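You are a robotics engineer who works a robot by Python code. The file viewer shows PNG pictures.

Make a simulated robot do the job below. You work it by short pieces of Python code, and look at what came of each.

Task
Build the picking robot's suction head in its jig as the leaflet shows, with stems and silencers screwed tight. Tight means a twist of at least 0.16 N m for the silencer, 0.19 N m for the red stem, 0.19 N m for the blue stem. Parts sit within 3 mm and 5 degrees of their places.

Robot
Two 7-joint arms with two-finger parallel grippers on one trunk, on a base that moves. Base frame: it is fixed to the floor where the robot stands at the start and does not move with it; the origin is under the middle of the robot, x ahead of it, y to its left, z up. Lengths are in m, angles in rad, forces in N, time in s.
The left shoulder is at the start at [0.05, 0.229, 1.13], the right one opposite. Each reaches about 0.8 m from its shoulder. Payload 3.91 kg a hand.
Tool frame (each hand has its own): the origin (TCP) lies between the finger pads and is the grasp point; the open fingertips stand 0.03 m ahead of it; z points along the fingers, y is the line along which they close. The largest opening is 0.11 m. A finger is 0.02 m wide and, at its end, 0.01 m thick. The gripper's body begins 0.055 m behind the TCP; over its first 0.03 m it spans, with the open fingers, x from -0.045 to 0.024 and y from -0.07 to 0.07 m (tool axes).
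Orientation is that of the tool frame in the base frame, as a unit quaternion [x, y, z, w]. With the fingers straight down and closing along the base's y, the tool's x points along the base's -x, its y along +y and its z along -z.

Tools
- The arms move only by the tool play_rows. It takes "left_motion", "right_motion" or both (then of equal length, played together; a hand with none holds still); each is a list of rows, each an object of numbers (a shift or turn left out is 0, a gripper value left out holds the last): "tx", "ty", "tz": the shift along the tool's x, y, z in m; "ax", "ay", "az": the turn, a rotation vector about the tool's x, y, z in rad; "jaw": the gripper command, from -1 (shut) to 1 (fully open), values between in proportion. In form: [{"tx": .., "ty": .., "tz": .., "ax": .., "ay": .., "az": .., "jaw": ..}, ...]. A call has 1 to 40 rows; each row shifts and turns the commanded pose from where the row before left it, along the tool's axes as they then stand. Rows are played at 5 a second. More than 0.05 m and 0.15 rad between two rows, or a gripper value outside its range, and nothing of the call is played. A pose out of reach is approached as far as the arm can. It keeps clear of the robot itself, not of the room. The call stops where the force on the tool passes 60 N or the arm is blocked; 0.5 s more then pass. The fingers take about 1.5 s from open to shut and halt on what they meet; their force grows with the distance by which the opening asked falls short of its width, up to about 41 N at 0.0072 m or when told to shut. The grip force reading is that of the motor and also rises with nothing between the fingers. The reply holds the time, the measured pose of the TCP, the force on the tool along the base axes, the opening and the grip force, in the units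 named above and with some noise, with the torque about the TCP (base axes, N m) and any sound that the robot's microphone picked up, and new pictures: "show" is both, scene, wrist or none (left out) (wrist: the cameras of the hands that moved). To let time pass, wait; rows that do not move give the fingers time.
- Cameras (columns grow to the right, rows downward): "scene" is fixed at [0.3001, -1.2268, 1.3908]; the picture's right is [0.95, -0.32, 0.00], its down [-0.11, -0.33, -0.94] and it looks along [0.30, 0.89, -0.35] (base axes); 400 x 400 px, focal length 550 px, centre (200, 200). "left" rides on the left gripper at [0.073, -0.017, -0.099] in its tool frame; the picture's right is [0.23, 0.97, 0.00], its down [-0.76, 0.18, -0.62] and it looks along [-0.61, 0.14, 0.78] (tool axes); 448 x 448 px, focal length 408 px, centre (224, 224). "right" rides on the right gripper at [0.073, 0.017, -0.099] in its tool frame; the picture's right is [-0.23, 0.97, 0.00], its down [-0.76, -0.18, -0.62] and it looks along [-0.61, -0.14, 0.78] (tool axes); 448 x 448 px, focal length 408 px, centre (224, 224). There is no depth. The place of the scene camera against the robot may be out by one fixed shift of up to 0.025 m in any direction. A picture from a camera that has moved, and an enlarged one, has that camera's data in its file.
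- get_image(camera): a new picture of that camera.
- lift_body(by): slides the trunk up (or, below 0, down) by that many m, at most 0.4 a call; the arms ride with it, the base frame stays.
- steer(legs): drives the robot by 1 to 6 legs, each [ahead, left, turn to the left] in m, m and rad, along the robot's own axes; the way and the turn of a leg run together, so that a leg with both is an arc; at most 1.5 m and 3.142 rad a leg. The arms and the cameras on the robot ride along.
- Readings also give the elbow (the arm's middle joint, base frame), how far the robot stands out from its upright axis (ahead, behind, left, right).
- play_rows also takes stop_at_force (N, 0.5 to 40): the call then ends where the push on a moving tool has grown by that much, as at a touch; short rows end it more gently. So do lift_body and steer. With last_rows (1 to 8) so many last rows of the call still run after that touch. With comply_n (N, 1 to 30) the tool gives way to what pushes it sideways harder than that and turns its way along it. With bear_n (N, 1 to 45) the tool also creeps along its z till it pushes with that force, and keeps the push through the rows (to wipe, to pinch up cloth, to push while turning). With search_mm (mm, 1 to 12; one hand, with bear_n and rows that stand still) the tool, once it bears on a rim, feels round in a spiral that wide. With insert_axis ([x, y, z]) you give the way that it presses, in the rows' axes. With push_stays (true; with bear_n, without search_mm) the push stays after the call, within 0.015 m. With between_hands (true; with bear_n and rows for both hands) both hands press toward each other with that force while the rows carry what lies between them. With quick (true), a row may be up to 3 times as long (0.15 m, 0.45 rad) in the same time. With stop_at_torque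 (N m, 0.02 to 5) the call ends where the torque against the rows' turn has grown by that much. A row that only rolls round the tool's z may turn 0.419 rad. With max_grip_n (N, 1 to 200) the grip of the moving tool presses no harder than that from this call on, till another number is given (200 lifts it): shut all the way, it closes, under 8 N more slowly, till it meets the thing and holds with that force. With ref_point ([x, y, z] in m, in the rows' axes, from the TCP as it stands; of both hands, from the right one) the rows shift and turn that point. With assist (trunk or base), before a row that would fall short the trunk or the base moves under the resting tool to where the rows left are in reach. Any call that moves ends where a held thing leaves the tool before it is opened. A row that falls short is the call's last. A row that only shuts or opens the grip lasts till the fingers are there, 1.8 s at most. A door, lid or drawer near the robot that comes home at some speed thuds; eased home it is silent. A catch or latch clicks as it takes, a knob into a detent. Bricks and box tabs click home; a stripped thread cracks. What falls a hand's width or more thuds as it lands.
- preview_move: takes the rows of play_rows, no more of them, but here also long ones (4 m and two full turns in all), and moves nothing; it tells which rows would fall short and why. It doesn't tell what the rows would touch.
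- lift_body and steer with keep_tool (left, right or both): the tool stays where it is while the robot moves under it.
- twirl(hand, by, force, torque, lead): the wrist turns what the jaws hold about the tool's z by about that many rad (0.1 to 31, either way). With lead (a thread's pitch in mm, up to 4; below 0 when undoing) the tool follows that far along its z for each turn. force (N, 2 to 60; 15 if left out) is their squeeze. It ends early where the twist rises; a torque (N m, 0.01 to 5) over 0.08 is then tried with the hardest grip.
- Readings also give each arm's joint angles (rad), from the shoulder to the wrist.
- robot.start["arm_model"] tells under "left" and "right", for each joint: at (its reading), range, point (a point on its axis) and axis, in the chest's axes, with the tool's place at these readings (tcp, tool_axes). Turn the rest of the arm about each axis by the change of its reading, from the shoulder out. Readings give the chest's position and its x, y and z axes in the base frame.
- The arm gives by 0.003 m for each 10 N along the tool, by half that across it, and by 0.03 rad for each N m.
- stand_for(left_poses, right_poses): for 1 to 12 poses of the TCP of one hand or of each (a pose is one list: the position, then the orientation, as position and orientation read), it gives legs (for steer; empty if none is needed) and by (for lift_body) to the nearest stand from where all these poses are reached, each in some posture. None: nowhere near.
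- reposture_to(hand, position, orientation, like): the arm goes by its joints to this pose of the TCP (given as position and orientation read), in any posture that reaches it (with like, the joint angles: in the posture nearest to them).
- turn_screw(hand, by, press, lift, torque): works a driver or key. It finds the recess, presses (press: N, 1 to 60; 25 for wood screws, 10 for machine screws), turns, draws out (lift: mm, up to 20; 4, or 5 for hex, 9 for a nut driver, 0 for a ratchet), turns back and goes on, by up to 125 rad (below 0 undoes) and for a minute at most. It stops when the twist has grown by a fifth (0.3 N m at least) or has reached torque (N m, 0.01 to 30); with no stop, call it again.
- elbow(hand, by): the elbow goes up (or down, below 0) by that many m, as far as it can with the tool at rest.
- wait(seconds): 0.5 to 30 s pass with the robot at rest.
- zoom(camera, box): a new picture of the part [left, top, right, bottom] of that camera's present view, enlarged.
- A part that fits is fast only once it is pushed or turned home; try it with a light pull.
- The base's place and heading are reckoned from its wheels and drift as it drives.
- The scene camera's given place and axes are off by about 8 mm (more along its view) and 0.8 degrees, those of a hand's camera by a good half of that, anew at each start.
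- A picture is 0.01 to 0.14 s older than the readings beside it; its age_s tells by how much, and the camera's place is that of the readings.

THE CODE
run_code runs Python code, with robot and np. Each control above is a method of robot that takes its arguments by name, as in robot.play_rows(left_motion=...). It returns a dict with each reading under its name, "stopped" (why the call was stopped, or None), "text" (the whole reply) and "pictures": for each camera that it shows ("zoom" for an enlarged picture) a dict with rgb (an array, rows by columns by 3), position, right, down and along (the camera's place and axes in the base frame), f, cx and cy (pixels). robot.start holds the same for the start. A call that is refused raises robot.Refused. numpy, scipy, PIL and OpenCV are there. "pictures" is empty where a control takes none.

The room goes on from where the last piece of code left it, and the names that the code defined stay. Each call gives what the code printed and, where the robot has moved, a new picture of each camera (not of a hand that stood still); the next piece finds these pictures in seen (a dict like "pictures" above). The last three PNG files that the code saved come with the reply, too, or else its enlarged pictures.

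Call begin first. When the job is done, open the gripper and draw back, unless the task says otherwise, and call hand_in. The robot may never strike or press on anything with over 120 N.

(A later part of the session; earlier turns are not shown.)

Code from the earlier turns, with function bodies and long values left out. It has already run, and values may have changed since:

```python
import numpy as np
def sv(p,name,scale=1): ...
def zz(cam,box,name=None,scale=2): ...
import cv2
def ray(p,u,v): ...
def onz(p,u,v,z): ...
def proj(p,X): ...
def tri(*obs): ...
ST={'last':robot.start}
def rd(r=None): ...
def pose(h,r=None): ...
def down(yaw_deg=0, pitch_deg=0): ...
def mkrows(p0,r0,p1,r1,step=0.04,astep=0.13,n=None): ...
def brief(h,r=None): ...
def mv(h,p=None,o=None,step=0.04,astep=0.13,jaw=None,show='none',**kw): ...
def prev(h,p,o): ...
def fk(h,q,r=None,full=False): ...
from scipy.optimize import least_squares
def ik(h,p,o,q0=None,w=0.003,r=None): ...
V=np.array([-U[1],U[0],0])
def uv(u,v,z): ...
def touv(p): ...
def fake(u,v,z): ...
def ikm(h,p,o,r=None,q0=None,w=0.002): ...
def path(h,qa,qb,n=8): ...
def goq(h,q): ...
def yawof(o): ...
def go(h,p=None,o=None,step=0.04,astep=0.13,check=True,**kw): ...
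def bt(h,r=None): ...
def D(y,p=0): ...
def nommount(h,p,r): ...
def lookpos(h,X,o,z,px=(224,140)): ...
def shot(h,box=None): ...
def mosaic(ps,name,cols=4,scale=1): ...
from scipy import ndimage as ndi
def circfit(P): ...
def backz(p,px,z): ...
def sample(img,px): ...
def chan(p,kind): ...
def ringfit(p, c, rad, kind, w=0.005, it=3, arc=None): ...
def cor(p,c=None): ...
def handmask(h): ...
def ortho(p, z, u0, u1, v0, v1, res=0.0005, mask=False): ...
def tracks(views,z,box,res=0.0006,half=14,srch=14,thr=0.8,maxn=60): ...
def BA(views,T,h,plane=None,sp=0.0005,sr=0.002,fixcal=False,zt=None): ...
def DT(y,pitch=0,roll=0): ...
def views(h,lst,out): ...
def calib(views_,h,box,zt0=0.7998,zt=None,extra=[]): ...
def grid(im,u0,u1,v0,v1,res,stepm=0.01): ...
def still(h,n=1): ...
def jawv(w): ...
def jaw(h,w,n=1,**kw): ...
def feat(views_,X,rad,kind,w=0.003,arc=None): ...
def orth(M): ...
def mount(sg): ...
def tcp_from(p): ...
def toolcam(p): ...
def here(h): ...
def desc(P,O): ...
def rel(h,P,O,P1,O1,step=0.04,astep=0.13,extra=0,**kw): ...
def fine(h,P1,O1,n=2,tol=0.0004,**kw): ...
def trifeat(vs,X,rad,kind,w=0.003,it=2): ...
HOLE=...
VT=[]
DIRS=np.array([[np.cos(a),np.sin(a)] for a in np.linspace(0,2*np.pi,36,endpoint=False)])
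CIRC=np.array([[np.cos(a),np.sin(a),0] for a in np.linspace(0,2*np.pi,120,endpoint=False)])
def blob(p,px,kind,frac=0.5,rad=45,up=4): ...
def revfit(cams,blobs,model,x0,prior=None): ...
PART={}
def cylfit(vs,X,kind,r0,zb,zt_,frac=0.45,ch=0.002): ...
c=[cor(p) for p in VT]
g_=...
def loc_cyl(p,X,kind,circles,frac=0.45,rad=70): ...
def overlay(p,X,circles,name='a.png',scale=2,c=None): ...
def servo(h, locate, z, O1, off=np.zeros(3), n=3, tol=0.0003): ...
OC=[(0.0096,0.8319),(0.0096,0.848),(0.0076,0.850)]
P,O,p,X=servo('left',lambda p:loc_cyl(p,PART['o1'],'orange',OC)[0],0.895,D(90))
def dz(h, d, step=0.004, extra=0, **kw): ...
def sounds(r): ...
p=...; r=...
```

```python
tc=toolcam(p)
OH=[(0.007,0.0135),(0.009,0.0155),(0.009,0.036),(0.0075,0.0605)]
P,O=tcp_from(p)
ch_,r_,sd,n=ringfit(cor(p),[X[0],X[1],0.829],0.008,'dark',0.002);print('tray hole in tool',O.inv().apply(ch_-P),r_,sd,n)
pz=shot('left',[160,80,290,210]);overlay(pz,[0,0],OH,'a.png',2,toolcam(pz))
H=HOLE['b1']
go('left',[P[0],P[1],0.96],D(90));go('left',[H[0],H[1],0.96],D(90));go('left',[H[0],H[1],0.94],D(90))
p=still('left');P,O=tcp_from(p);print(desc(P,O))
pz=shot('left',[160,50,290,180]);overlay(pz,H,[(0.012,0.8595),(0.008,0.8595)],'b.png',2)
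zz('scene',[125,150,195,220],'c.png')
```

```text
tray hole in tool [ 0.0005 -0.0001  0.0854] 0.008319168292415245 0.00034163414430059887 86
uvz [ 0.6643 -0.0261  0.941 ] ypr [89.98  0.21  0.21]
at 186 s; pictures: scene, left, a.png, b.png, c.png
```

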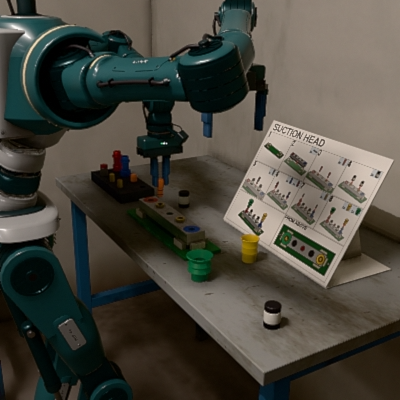

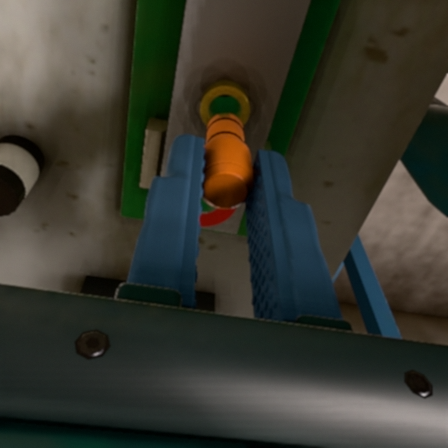

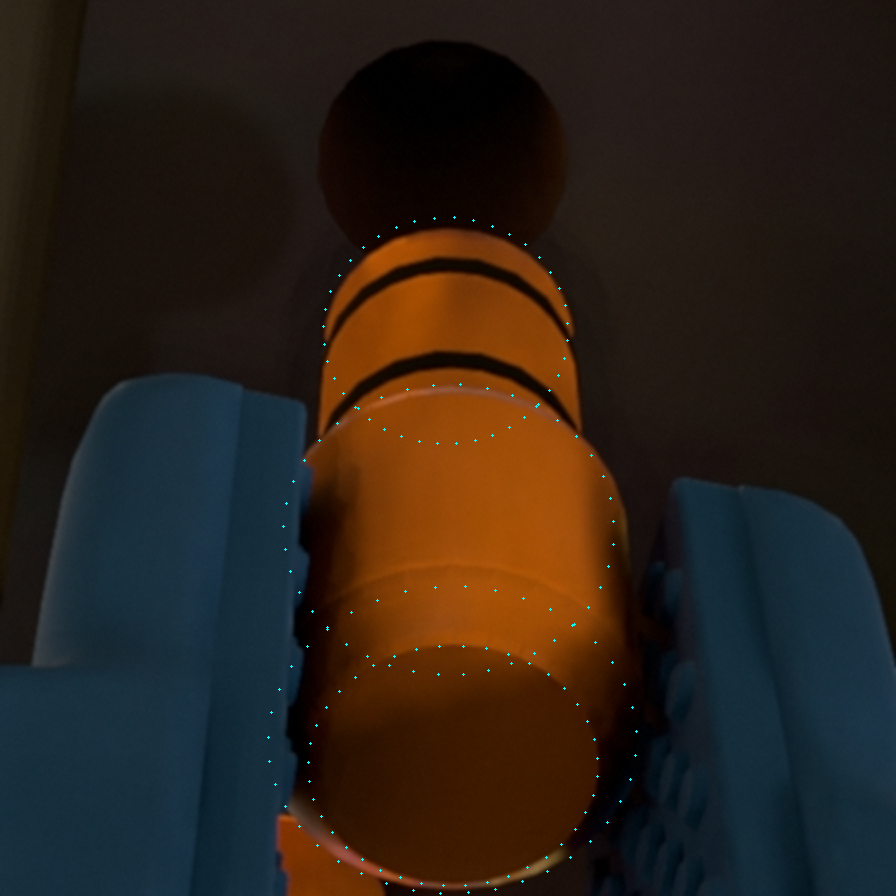

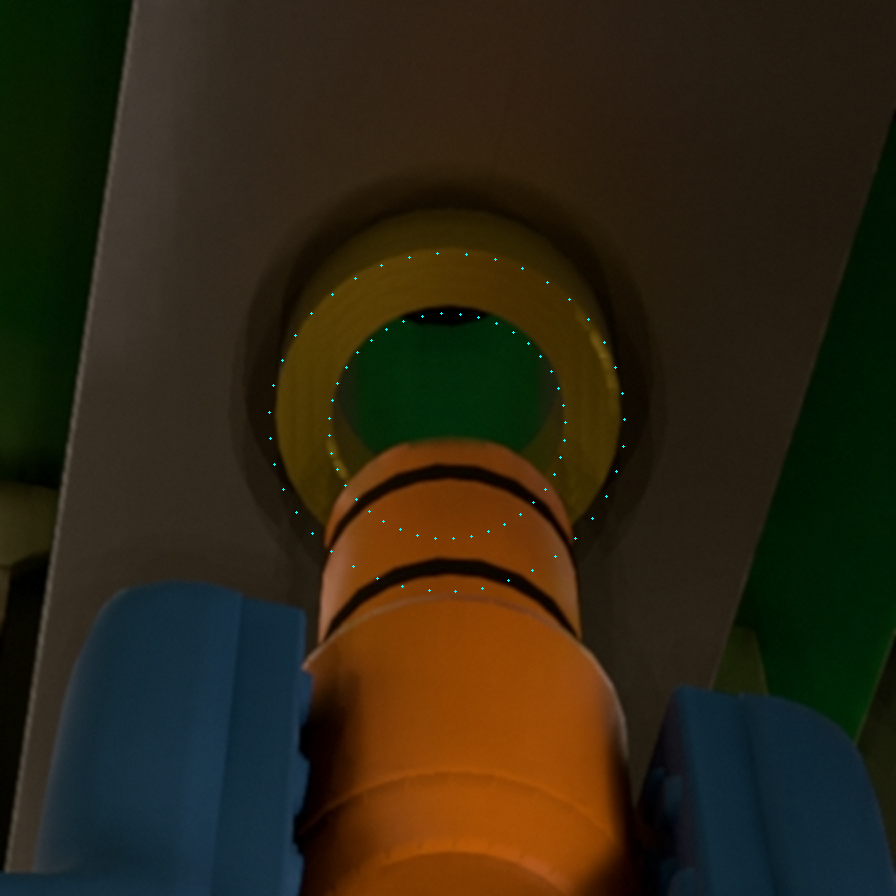

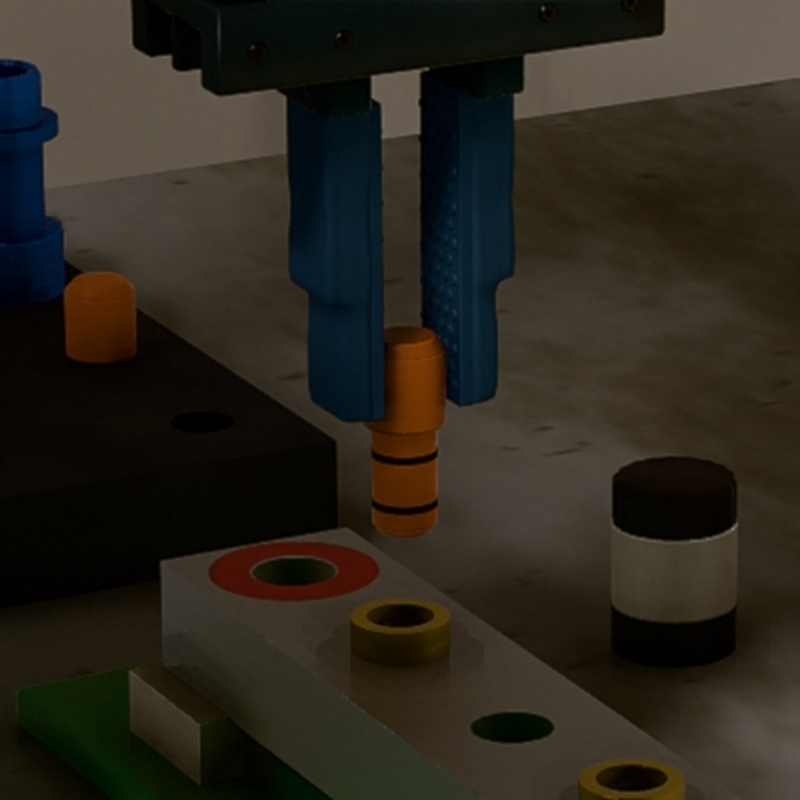

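```python
def zoomat(h,X,half=65,p=None):
    p=p or shot(h);px=proj(cor(p),X);x=float(np.clip(px[0],half,448-half));y=float(np.clip(px[1],half,448-half))
    return shot(h,[x-half,y-half,x+half,y+half])
def camarc(p,X,half=100):
    d=np.array(p['position'])-X;a=np.degrees(np.arctan2(d[1],d[0]));return (a-half,a+half)
def loc_ring(p,X,rad,kind,w=0.002,half=100,show=None):
    pz=zoomat(p['h'],X,p=p);c,r_,sd,n=ringfit(cor(pz),X,rad,kind,w,arc=camarc(p,X,half) if half<180 else None)
    print('  ring r %.4f sd %.5f n %d'%(r_,sd,n),end='')
    if show: overlay(pz,c,[(r_,c[2])],show)
    return c
P,O,p,X=servo('left',lambda p:loc_ring(p,H,0.008,'green',0.0015,100,'a.png'),0.934,D(90),off=np.array([0.0004,0.0001,0]),n=2)
zz('scene',[125,150,195,220],'c.png')
```

```text
ring r 0.0064 sd 0.00053 n 70 servo [ 0.6637 -0.0264  0.8595] d [-0.53  0.08 -7.  ] ang [ 0.24 -0.17  0.03]
  ring r 0.0065 sd 0.00035 n 70 servo [ 0.6629 -0.0263  0.8595] d [ 0.51 -0.58  0.95] ang [-0.19 -0.05  0.05]
  ring r 0.0064 sd 0.00034 n 70 servo [ 0.6628 -0.0264  0.8595] d [ 0.28 -0.65  1.13] ang [-0.2  -0.06  0.04]
at 187 s; pictures: scene, left, a.png, c.png
```

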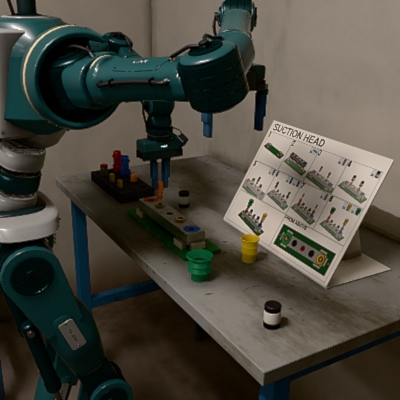

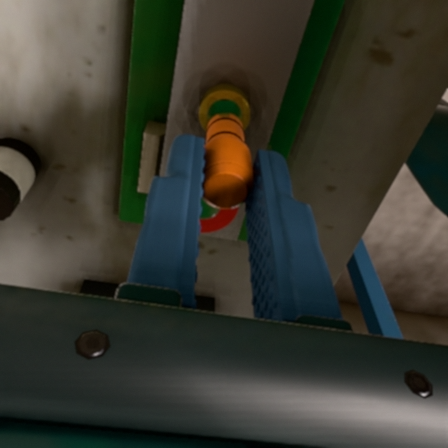

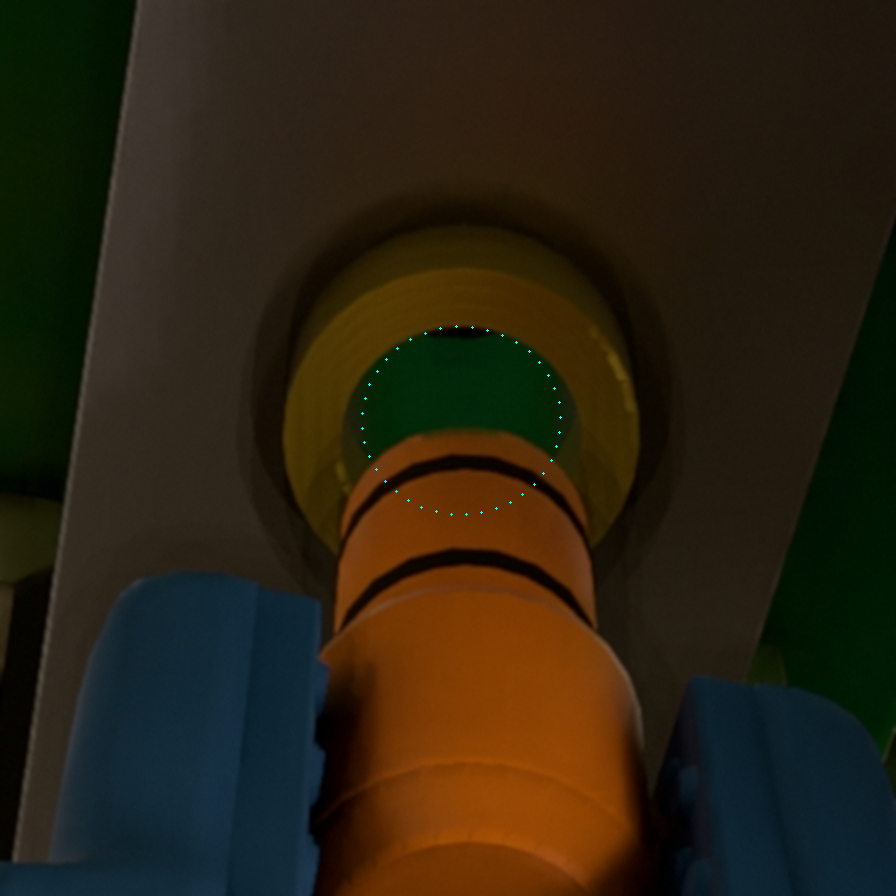

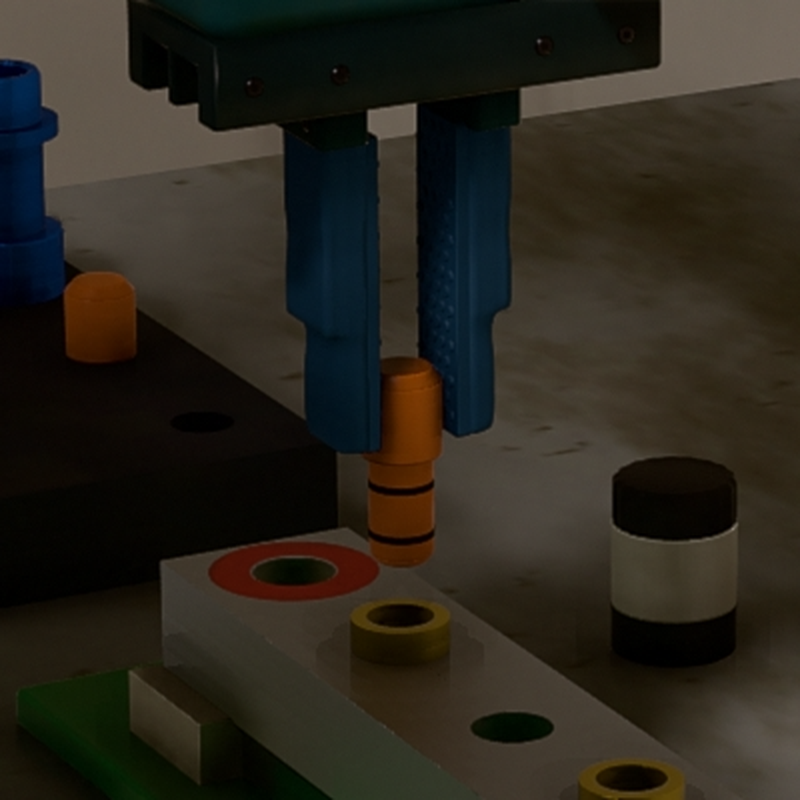

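```python
def chan(p,kind):
    a=np.asarray(p['rgb']).astype(float);r_,g,b=a[...,0],a[...,1],a[...,2]
    if kind[0]=='-': return -chan(p,kind[1:])
    return {'red':r_-(g+b)/2,'blue':b-(r_+g)/2,'yel':(r_+g)/2-b,'green':g-(r_+b)/2,'dark':-(r_+g+b)/3,'light':(r_+g+b)/3,'orange':r_-b,'R':r_,'G':g,'B':b}[kind]
def meas(h,X,rad,kind,**kw):
    P,O,p=here(h);c=loc_ring(p,X,rad,kind,**kw);print(' world',touv(c),'rel',np.round(touv(c-P)*1000,2),'tool',np.round(O.inv().apply(c-P)*1000,2),desc(P,O));return c,P,O
c,P,O=meas('left',H,0.008,'-R',w=0.0015,half=100,show='a.png')
for d in (-0.001,-0.001,0.001,0.001):
    rd(robot.play_rows(left_motion=[{'ty':d},{},{}]));print(d,ST['last']['left_position']);meas('left',H,0.008,'-R',w=0.0015)
```

```text
ring r 0.0077 sd 0.00029 n 62 world [ 0.6626 -0.0251  0.8595] rel [ -0.09   0.22 -73.37] tool [ 0.04  0.06 73.37] uvz [ 0.6626 -0.0253  0.9329] ypr [89.96 -0.21  0.02]
-0.001 [0.6557, 0.1055, 0.9326]
  ring r 0.0078 sd 0.00002 n 61 world [ 0.6624 -0.0245  0.8595] rel [ -1.81   0.46 -73.63] tool [-0.11  1.91 73.63] uvz [ 0.6643 -0.025   0.9331] ypr [89.98 -0.27 -0.08]
-0.001 [0.6571, 0.1055, 0.9332]
  ring r 0.0078 sd 0.00011 n 64 world [ 0.6623 -0.0243  0.8595] rel [ -2.85   0.93 -73.57] tool [-0.55  2.92 73.57] uvz [ 0.6651 -0.0253  0.9331] ypr [90.02 -0.3  -0.05]
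0.001 [0.6562, 0.1063, 0.9324]
  ring r 0.0078 sd 0.00002 n 58 world [ 0.6627 -0.0243  0.8595] rel [ -1.36   1.13 -73.25] tool [-0.87  1.44 73.25] uvz [ 0.6641 -0.0255  0.9327] ypr [89.93 -0.21 -0.06]
0.001 [0.654, 0.1065, 0.933]
  ring r 0.0078 sd 0.00002 n 63 world [ 0.6623 -0.025   0.8595] rel [ -0.45   0.66 -73.02] tool [-0.33  0.5  73.02] uvz [ 0.6628 -0.0257  0.9325] ypr [90.01 -0.26 -0.04]
at 190 s; pictures: scene, a.png
```

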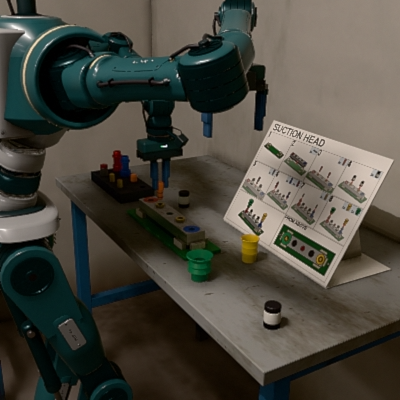

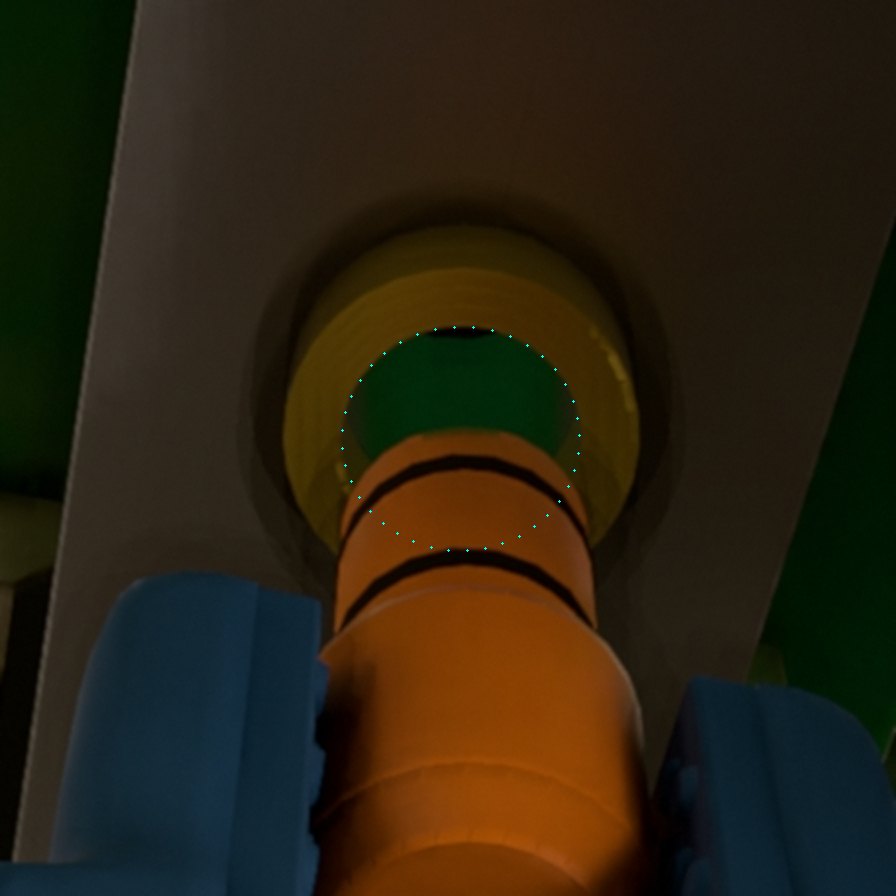

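```python
rd(robot.play_rows(left_motion=[{'tx':-0.0006,'ty':0.0004,'tz':0.006},{},{}]))
c,P,O=meas('left',H,0.008,'-R',w=0.0015,half=60)
r=dz('left',0.032,0.002,stop_at_force=4);bt('left');sounds(r)
P,O,p=here('left');print(desc(P,O))
zz('scene',[125,150,195,220],'c.png')
```

```text
ring r 0.0078 sd 0.00001 n 70 world [ 0.6628 -0.0251  0.8595] rel [ -0.59   1.01 -68.63] tool [-0.77  0.72 68.63] uvz [ 0.6634 -0.0261  0.9281] ypr [89.88 -0.2  -0.1 ]
STOPPED: stopped in row 12 (left hand): the force on the tool changed by as much as was asked; the commanded pose now l
left t 193.7 uvz [ 0.662  -0.0242  0.9068] ypr [90.  -0.2 -0. ] F [-0.   0.4 -2.9] T [ 0.01 -0.01  0.01] gap 0.0177 gf 24.1 stop stopped in row 12 (left hand): the force on the tool changed by as much as was asked; the commanded pose now lies on the row's line, as far along as the tool got
  > stopped in row 12 (left hand): the force on the tool changed by as much as was asked; the commanded pose now lies on the row's line, as far along as the tool got
uvz [ 0.6624 -0.0253  0.9068] ypr [89.96 -0.19  0.07]
at 194 s; pictures: scene, left, c.png
```

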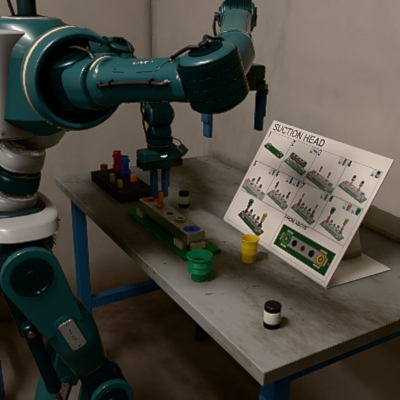

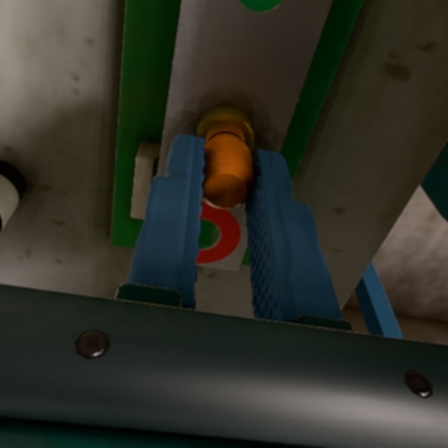

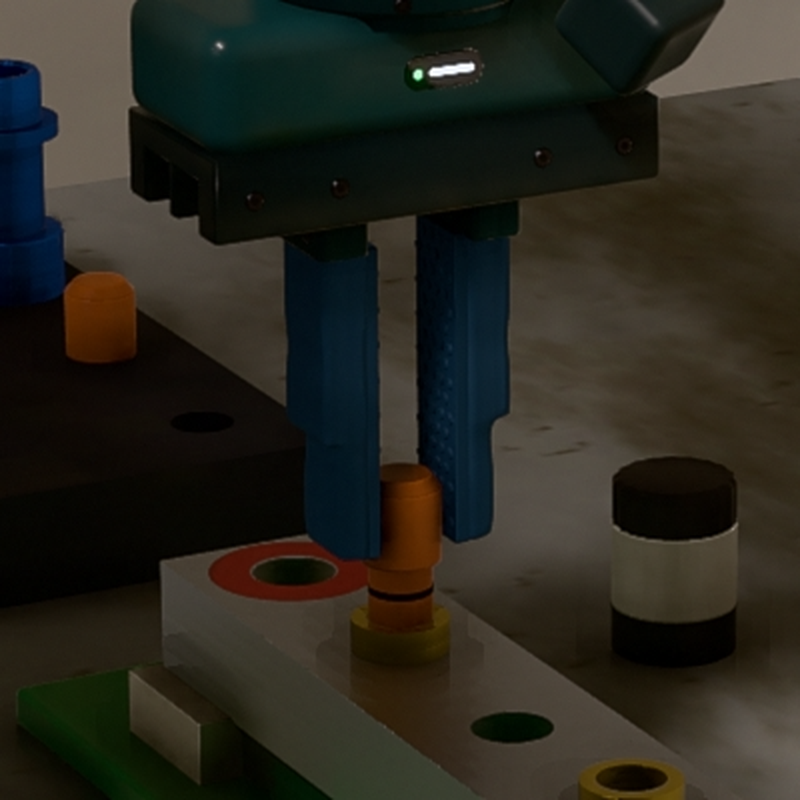

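```python
def press(h,maxd,fmax,step=0.002,zstop=None):
    # press along the tool in small steps, logging force and height
    tot=0
    while tot<maxd-1e-9:
        r=rd(robot.play_rows(**{h+'_motion':[{'tz':step},{},{}]}));tot+=step
        F=touv(r[h+'_ft_force']);print('  cmd %.1f z %.4f F'%(tot*1000,r[h+'_position'][2]),np.round(F,1),'T',np.round(touv(r[h+'_torque']),2),r[h+'_finger_gap']);sounds(r)
        if F[2]>fmax or r['stopped']: break
    return r
r=press('left',0.024,18)
zz('scene',[125,150,195,220],'c.png')
```

```text
cmd 2.0 z 0.9069 F [1.5 1.6 0.1] T [ 0.13 -0.03 -0.01] 0.0177
  cmd 4.0 z 0.9056 F [0.4 1.1 2.4] T [ 0.04 -0.02 -0.01] 0.0177
  cmd 6.0 z 0.9051 F [0.7 0.9 2.7] T [ 0.06 -0.   -0.02] 0.0177
  cmd 8.0 z 0.9027 F [0.8 1.  4. ] T [ 0.06 -0.01 -0.02] 0.0177
  cmd 10.0 z 0.9026 F [-0.1  1.6  6.8] T [0.11 0.03 0.01] 0.0177
  cmd 12.0 z 0.9003 F [-0.5  2.7  9.9] T [0.08 0.03 0.02] 0.0177
  cmd 14.0 z 0.8991 F [-0.4  2.3  7.2] T [ 0.07 -0.   -0.01] 0.0177
  cmd 16.0 z 0.8962 F [-0.3  2.8  7.3] T [0.1  0.05 0.01] 0.0177
  cmd 18.0 z 0.8941 F [-0.2  2.3  7.2] T [0.11 0.05 0.  ] 0.0177
  cmd 20.0 z 0.8914 F [-1.3  3.2  9.3] T [ 0.08  0.05 -0.05] 0.0177
  > heard: snap
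  cmd 22.0 z 0.8914 F [-2.4  5.6 14.4] T [ 0.13  0.08 -0.04] 0.0177
  cmd 24.0 z 0.8914 F [-3.6  5.5 18.1] T [0.13 0.1  0.  ] 0.0177
at 202 s; pictures: scene, left, c.png
```

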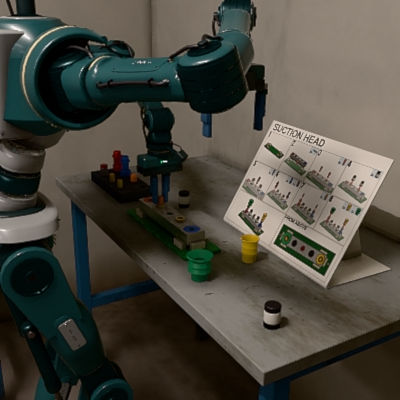

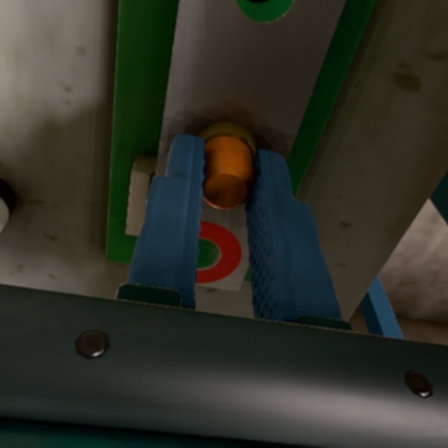

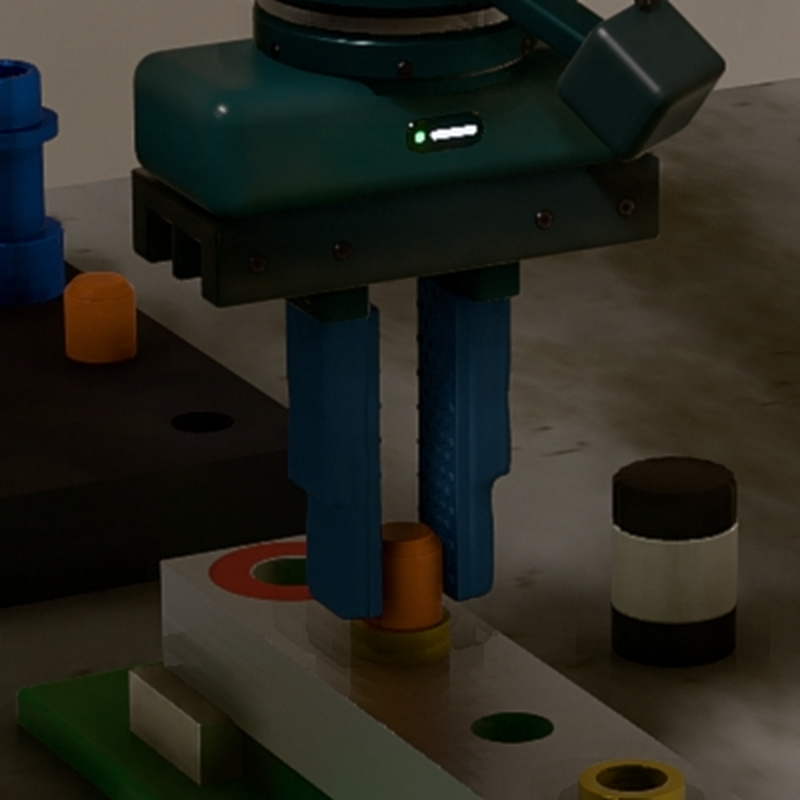

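```python
r=dz('left',-0.0075,0.002,extra=2);bt('left')
jaw('left',0.04,1);dz('left',-0.07,0.015);bt('left')
zz('scene',[125,150,195,220],'b.png')
X=PART['o2']
go('left',[X[0],X[1],0.97],D(90));go('left',[X[0],X[1],0.895],D(90))
P,O,p,X=servo('left',lambda p:loc_cyl(p,PART['o2'],'orange',OC)[0],0.895,D(90),n=2,tol=0.0006)
overlay(p,X,OC)
```

```text
left t 203.4 uvz [ 0.6633 -0.0233  0.8914] ypr [90.  -0.2 -0. ] F [-0.4  0.8 -1.3] T [0.04 0.01 0.  ] gap 0.0177 gf 24.1 stop None
left t 205.8 uvz [ 0.6629 -0.0245  0.9621] ypr [90.  -0.2 -0.1] F [-0.2 -0.1 -0.5] T [ 0.02 -0.02  0.03] gap 0.0397 gf 0.1 stop None
 servo [0.7123 0.2594 0.8502] d [1.16 1.44 0.22] ang [0.07 0.07 0.07]
 servo [0.7119 0.2586 0.8502] d [-0.85  0.    0.36] ang [0.12 0.02 0.04]
 servo [0.7126 0.258  0.8502] d [-0.12  0.29  0.5 ] ang [ 0.1  -0.04  0.1 ]
at 210 s; pictures: scene, left, b.png, a.png
```

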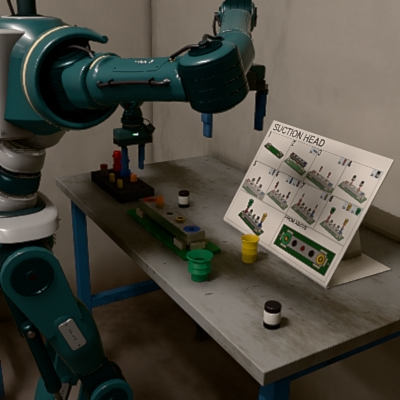

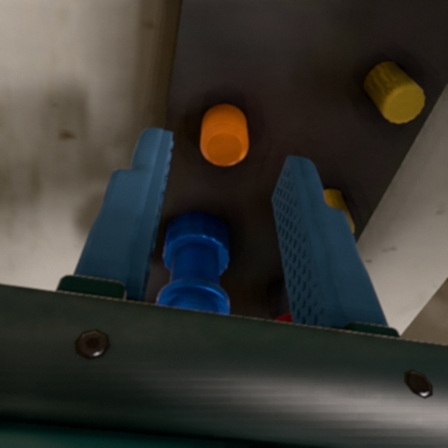

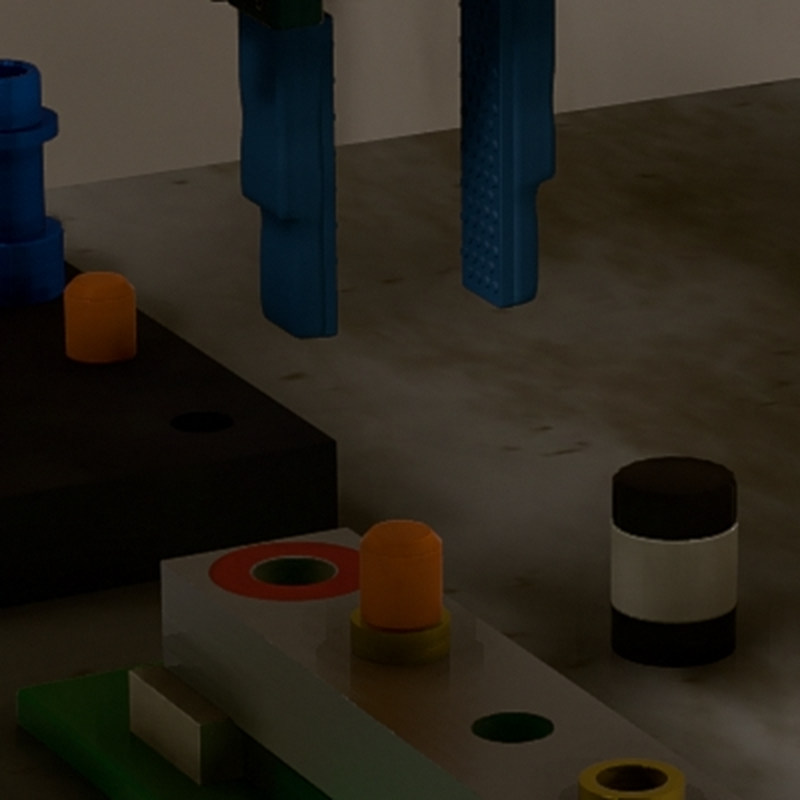

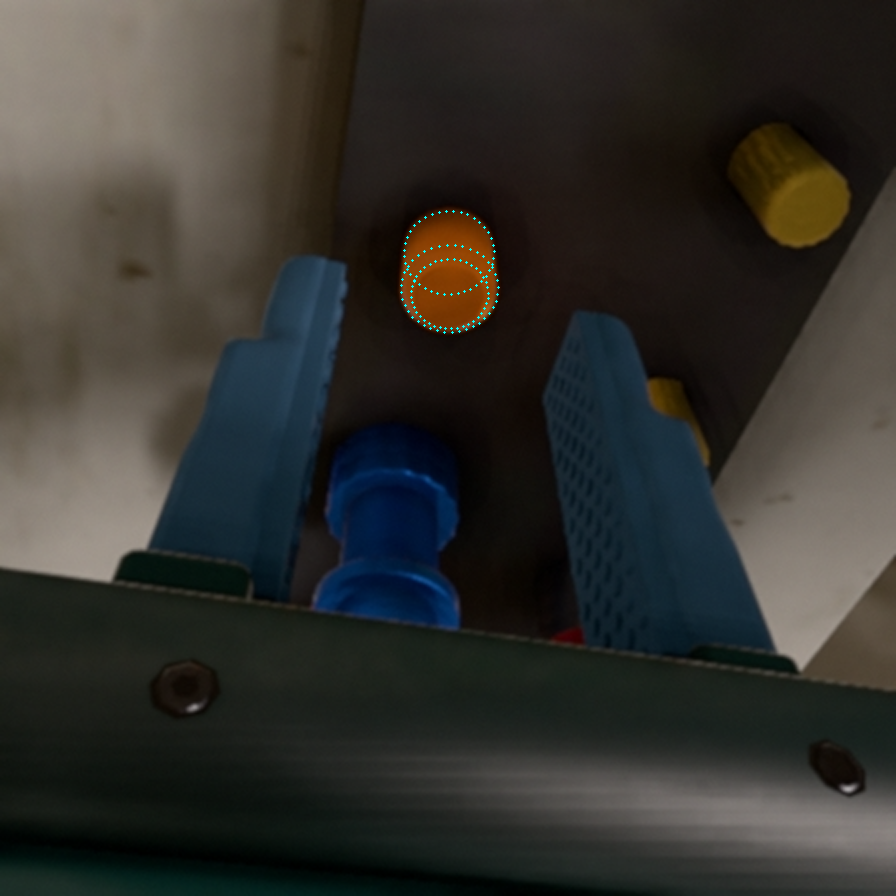

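```python
r=rel('left',P,O,[X[0],X[1],0.866],O,step=0.004,stop_at_force=4);bt('left')
assert not r['stopped']
r=jaw('left',0,2,max_grip_n=35);bt('left');sounds(r)
r=dz('left',-0.05,0.004,extra=2,stop_at_force=15);bt('left');sounds(r)
p=still('left');P,O=tcp_from(p)
ch_,r_,sd,n=ringfit(cor(p),[X[0],X[1],0.829],0.008,'dark',0.002);print('tray hole in tool',O.inv().apply(ch_-P),r_,sd,n)
pz=shot('left',[160,80,290,210]);overlay(pz,[0,0],[(0.007,0.0155),(0.0095,0.037),(0.0075,0.0605)],'a.png',2,toolcam(pz))
H=HOLE['b2']
go('left',[P[0],P[1],0.975],D(90));go('left',[H[0],H[1],0.975],D(90));go('left',[H[0],H[1],0.94],D(90))
P,O,p,X=servo('left',lambda p:loc_ring(p,H,0.008,'-R',0.0015,90,'b.png'),0.934,D(90),off=np.array([0.0,0.0001,0]),n=3,tol=0.0005)
zz('scene',[150,180,220,250],'c.png')
```

```text
left t 211.7 uvz [0.7131 0.2605 0.8649] ypr [90.1  0.1  0.1] F [-0.1  0.4 -0.6] T [-0.03 -0.03 -0.01] gap 0.0397 gf 0.0 stop None
left t 213.3 uvz [0.7131 0.2605 0.865 ] ypr [89.9 -0.1  0.1] F [0.3 0.5 0. ] T [-0.02 -0.05  0.02] gap 0.0175 gf 33.4 stop None
left t 216.5 uvz [0.7129 0.2596 0.9159] ypr [89.9 -0.1  0.1] F [-0.6 -0.2 -0.3] T [-0.02  0.01 -0.01] gap 0.0175 gf 33.8 stop None
tray hole in tool [-0.0013  0.0003  0.0869] 0.008227410867164863 0.0003715775744096031 78
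  ring r 0.0078 sd 0.00002 n 70 servo [ 0.6632 -0.1376  0.8595] d [-1.08  1.86 -6.32] ang [-0.16 -0.06  0.03]
  ring r 0.0078 sd 0.00002 n 70 servo [ 0.663  -0.1373  0.8595] d [-0.14  0.55 -1.41] ang [ 0.2  -0.28  0.05]
  ring r 0.0078 sd 0.00002 n 70 servo [ 0.662  -0.1379  0.8595] d [-0.34  0.24 -0.73] ang [ 0.27 -0.27  0.02]
at 222 s; pictures: scene, left, a.png, b.png, c.png
```

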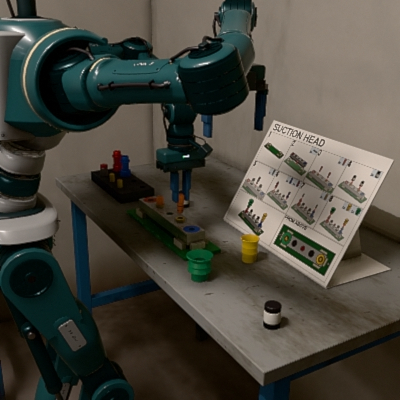

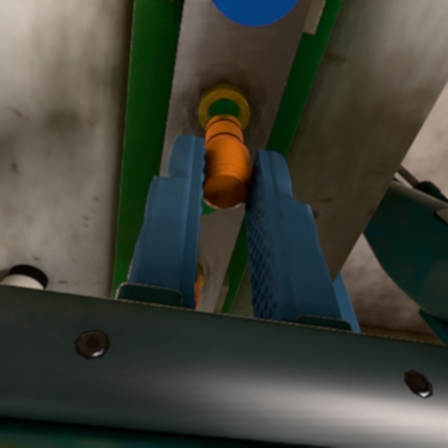

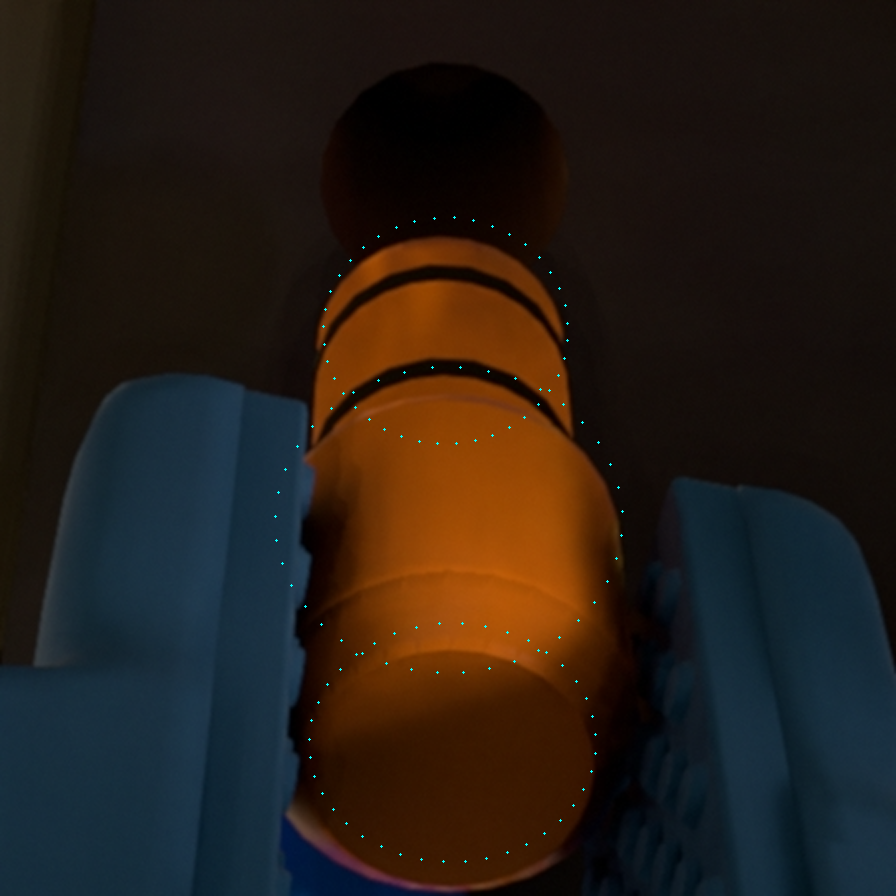

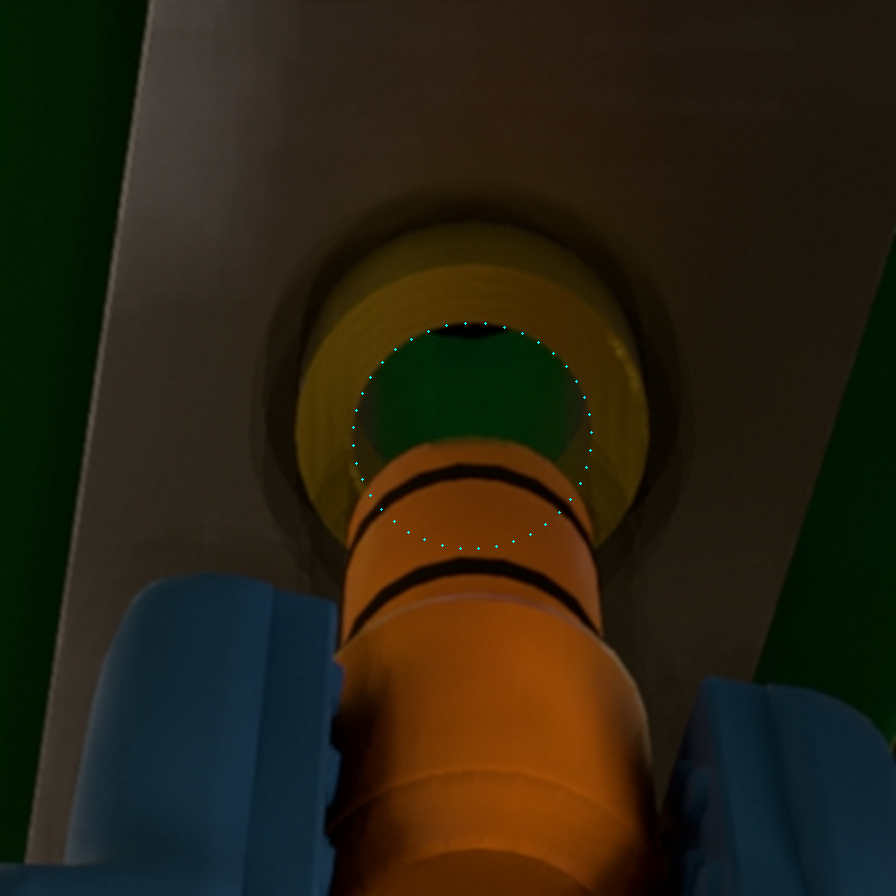

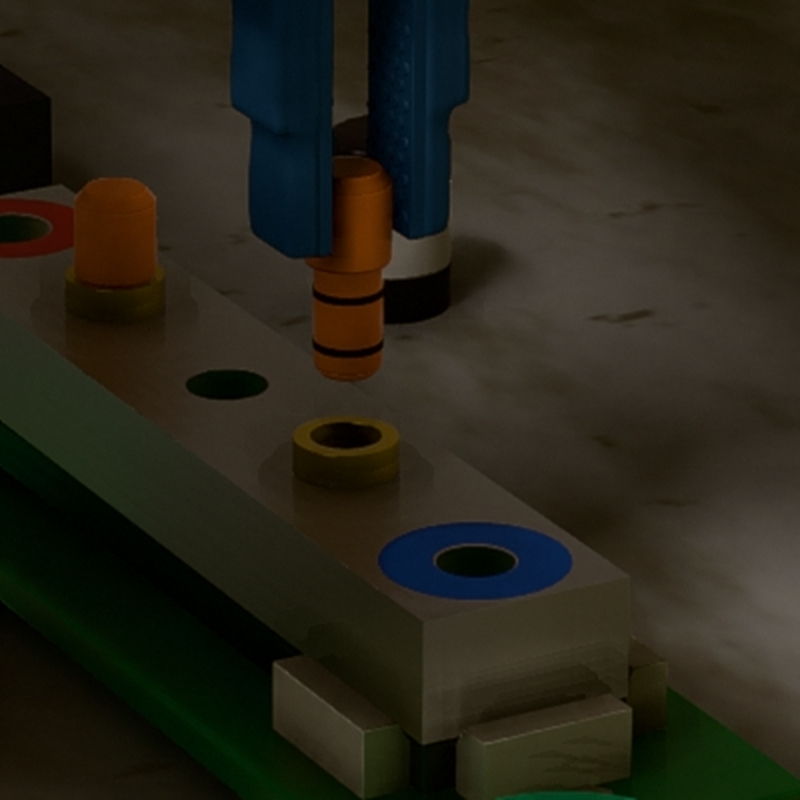

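```python
rd(robot.play_rows(left_motion=[{'tx':0.0004,'ty':0.0004,'tz':0.007},{},{}]))
c,P,O=meas('left',H,0.008,'-R',w=0.0015,half=60)
r=dz('left',0.032,0.002,stop_at_force=4);bt('left')
if r['left_position'][2]<0.914:
    r=press('left',0.030,18)
zz('scene',[150,180,220,250],'c.png')
```

```text
ring r 0.0078 sd 0.00001 n 70 world [ 0.663  -0.1378  0.8595] rel [  0.34   0.83 -68.18] tool [-1.11 -0.65 68.17] uvz [ 0.6627 -0.1386  0.9277] ypr [89.94  0.24  0.27]
STOPPED: stopped in row 11 (left hand): the force on the tool changed by as much as was asked; the commanded pose now l
left t 225.7 uvz [ 0.6632 -0.1352  0.9093] ypr [90.   0.1  0.3] F [ 0.1  1.  -0.4] T [ 0.06 -0.03  0.03] gap 0.0175 gf 34.2 stop stopped in row 11 (left hand): the force on the tool changed by as much as was asked; the commanded pose now lies on the row's line, as far along as the tool got
  cmd 2.0 z 0.9093 F [0.2 1.8 3.5] T [ 0.16 -0.   -0.02] 0.0175
  cmd 4.0 z 0.9074 F [0.4 2.3 3.1] T [ 0.11 -0.04  0.01] 0.0175
  cmd 6.0 z 0.9050 F [0.7 1.9 2.5] T [ 0.17 -0.05  0.04] 0.0175
  cmd 8.0 z 0.9041 F [0.9 2.7 4.3] T [ 0.14 -0.09  0.01] 0.0175
  cmd 10.0 z 0.9026 F [0.3 2.6 6.1] T [ 0.19 -0.05  0.04] 0.0175
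  cmd 12.0 z 0.9024 F [0.4 3.  8.9] T [ 0.18 -0.03 -0.02] 0.0175
  cmd 14.0 z 0.9001 F [-0.1  4.1  6.7] T [ 0.2   0.   -0.01] 0.0175
  cmd 16.0 z 0.8975 F [0.5 3.8 8.7] T [ 0.21 -0.04 -0.01] 0.0175
  cmd 18.0 z 0.8958 F [-0.4  3.5  7.7] T [ 0.2   0.01 -0.02] 0.0175
  cmd 20.0 z 0.8938 F [-1.4  6.1 10.9] T [0.22 0.01 0.  ] 0.0175
  > heard: snap
  cmd 22.0 z 0.8938 F [ 0.1  5.7 14.3] T [0.25 0.03 0.  ] 0.0175
  cmd 24.0 z 0.8937 F [ 0.4  6.2 19. ] T [0.23 0.06 0.05] 0.0175
at 234 s; pictures: scene, left, c.png
```

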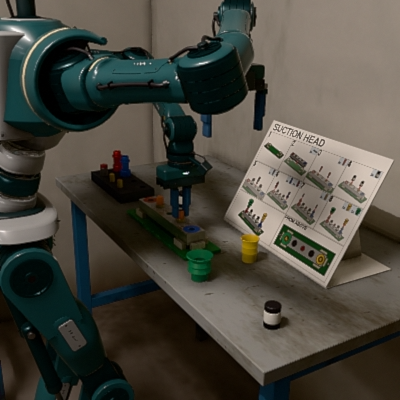

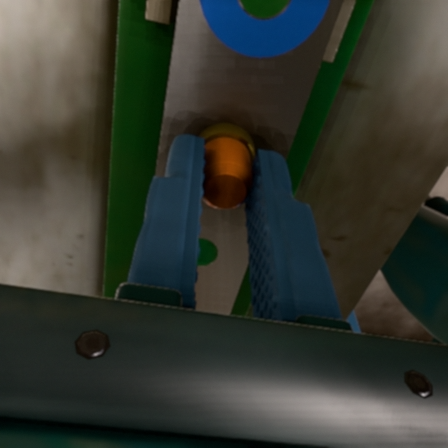

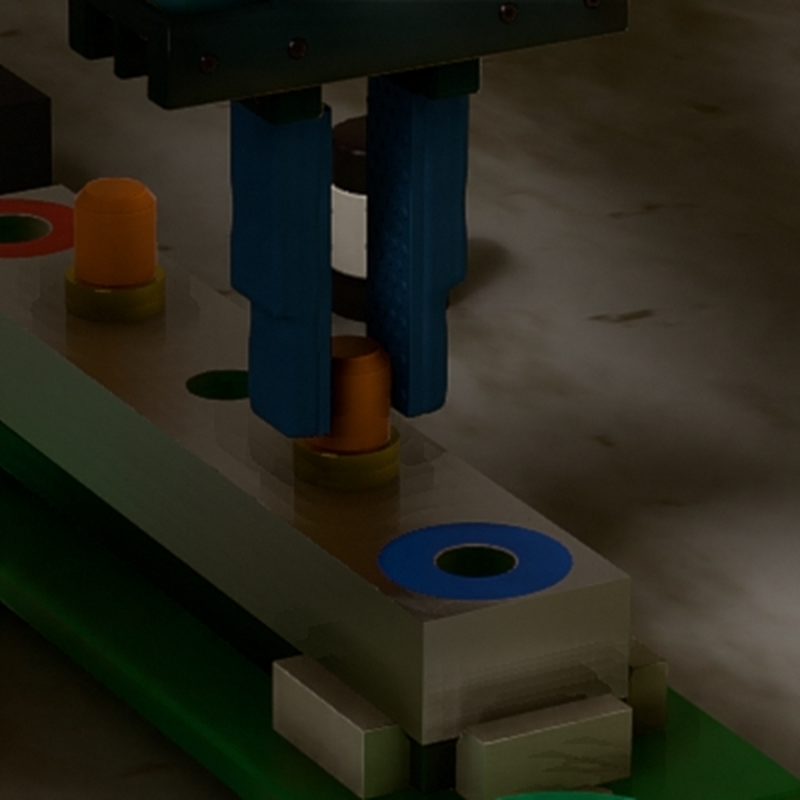

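```python
r=dz('left',-0.0075,0.002,extra=2);bt('left')
jaw('left',0.04,1);dz('left',-0.08,0.015);bt('left')
go('left',uv(0.74,0.0,0.99),D(90),jaw=1.0)
VS=[]
views('left',[(uv(0.783,0.06,0.83),DT(90,0),0.97),(uv(0.783,0.06,0.83),DT(180,0),0.97),(uv(0.783,0.06,0.83),DT(135,25),0.97)],VS)
def trace(vs,X,rad,kind):
    for p in vs: print(np.round(feat([p],X,rad,kind,0.003)[0],4))
X=trifeat(VS[2:]+VS[:2],uv(0.783,0.06,0.845),0.0155,'dark')
ims=[]
for p in VS: ims.append(overlay(p,X,[(0.0155,X[2]),(0.0155,0.8)],None))
sv({'rgb':np.hstack(ims)},'a.png',0.7)
zz('scene',[150,170,220,240],'c.png')
```

```text
left t 235.7 uvz [ 0.6628 -0.1365  0.8938] ypr [90.1  0.1  0.2] F [ 0.3  2.2 -1.4] T [ 0.12 -0.05  0.01] gap 0.0175 gf 33.7 stop None
left t 238.3 uvz [ 0.6619 -0.1361  0.9743] ypr [90.1  0.2 -0.1] F [ 0.4 -0.8 -0.5] T [-0.03 -0.01 -0.04] gap 0.0404 gf 0.0 stop None
0 [0.794 0.015 0.97 ] [1.613, 0.408, -1.862, 1.587, -1.538, 1.297, -0.408]
1 [0.828 0.071 0.97 ] [1.639, 0.485, -1.904, 1.496, -1.478, 1.274, 0.984]
2 [0.777 0.08  0.97 ] [1.62, 0.855, -1.936, 2.007, -1.89, 0.864, 0.476]
dark [0.7818 0.0604 0.8399] err [0.0005, 0.0014, 0.001] r [np.float64(0.0158), np.float64(0.0162), np.float64(0.0157)]
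at 247 s; pictures: scene, left, a.png, c.png
```

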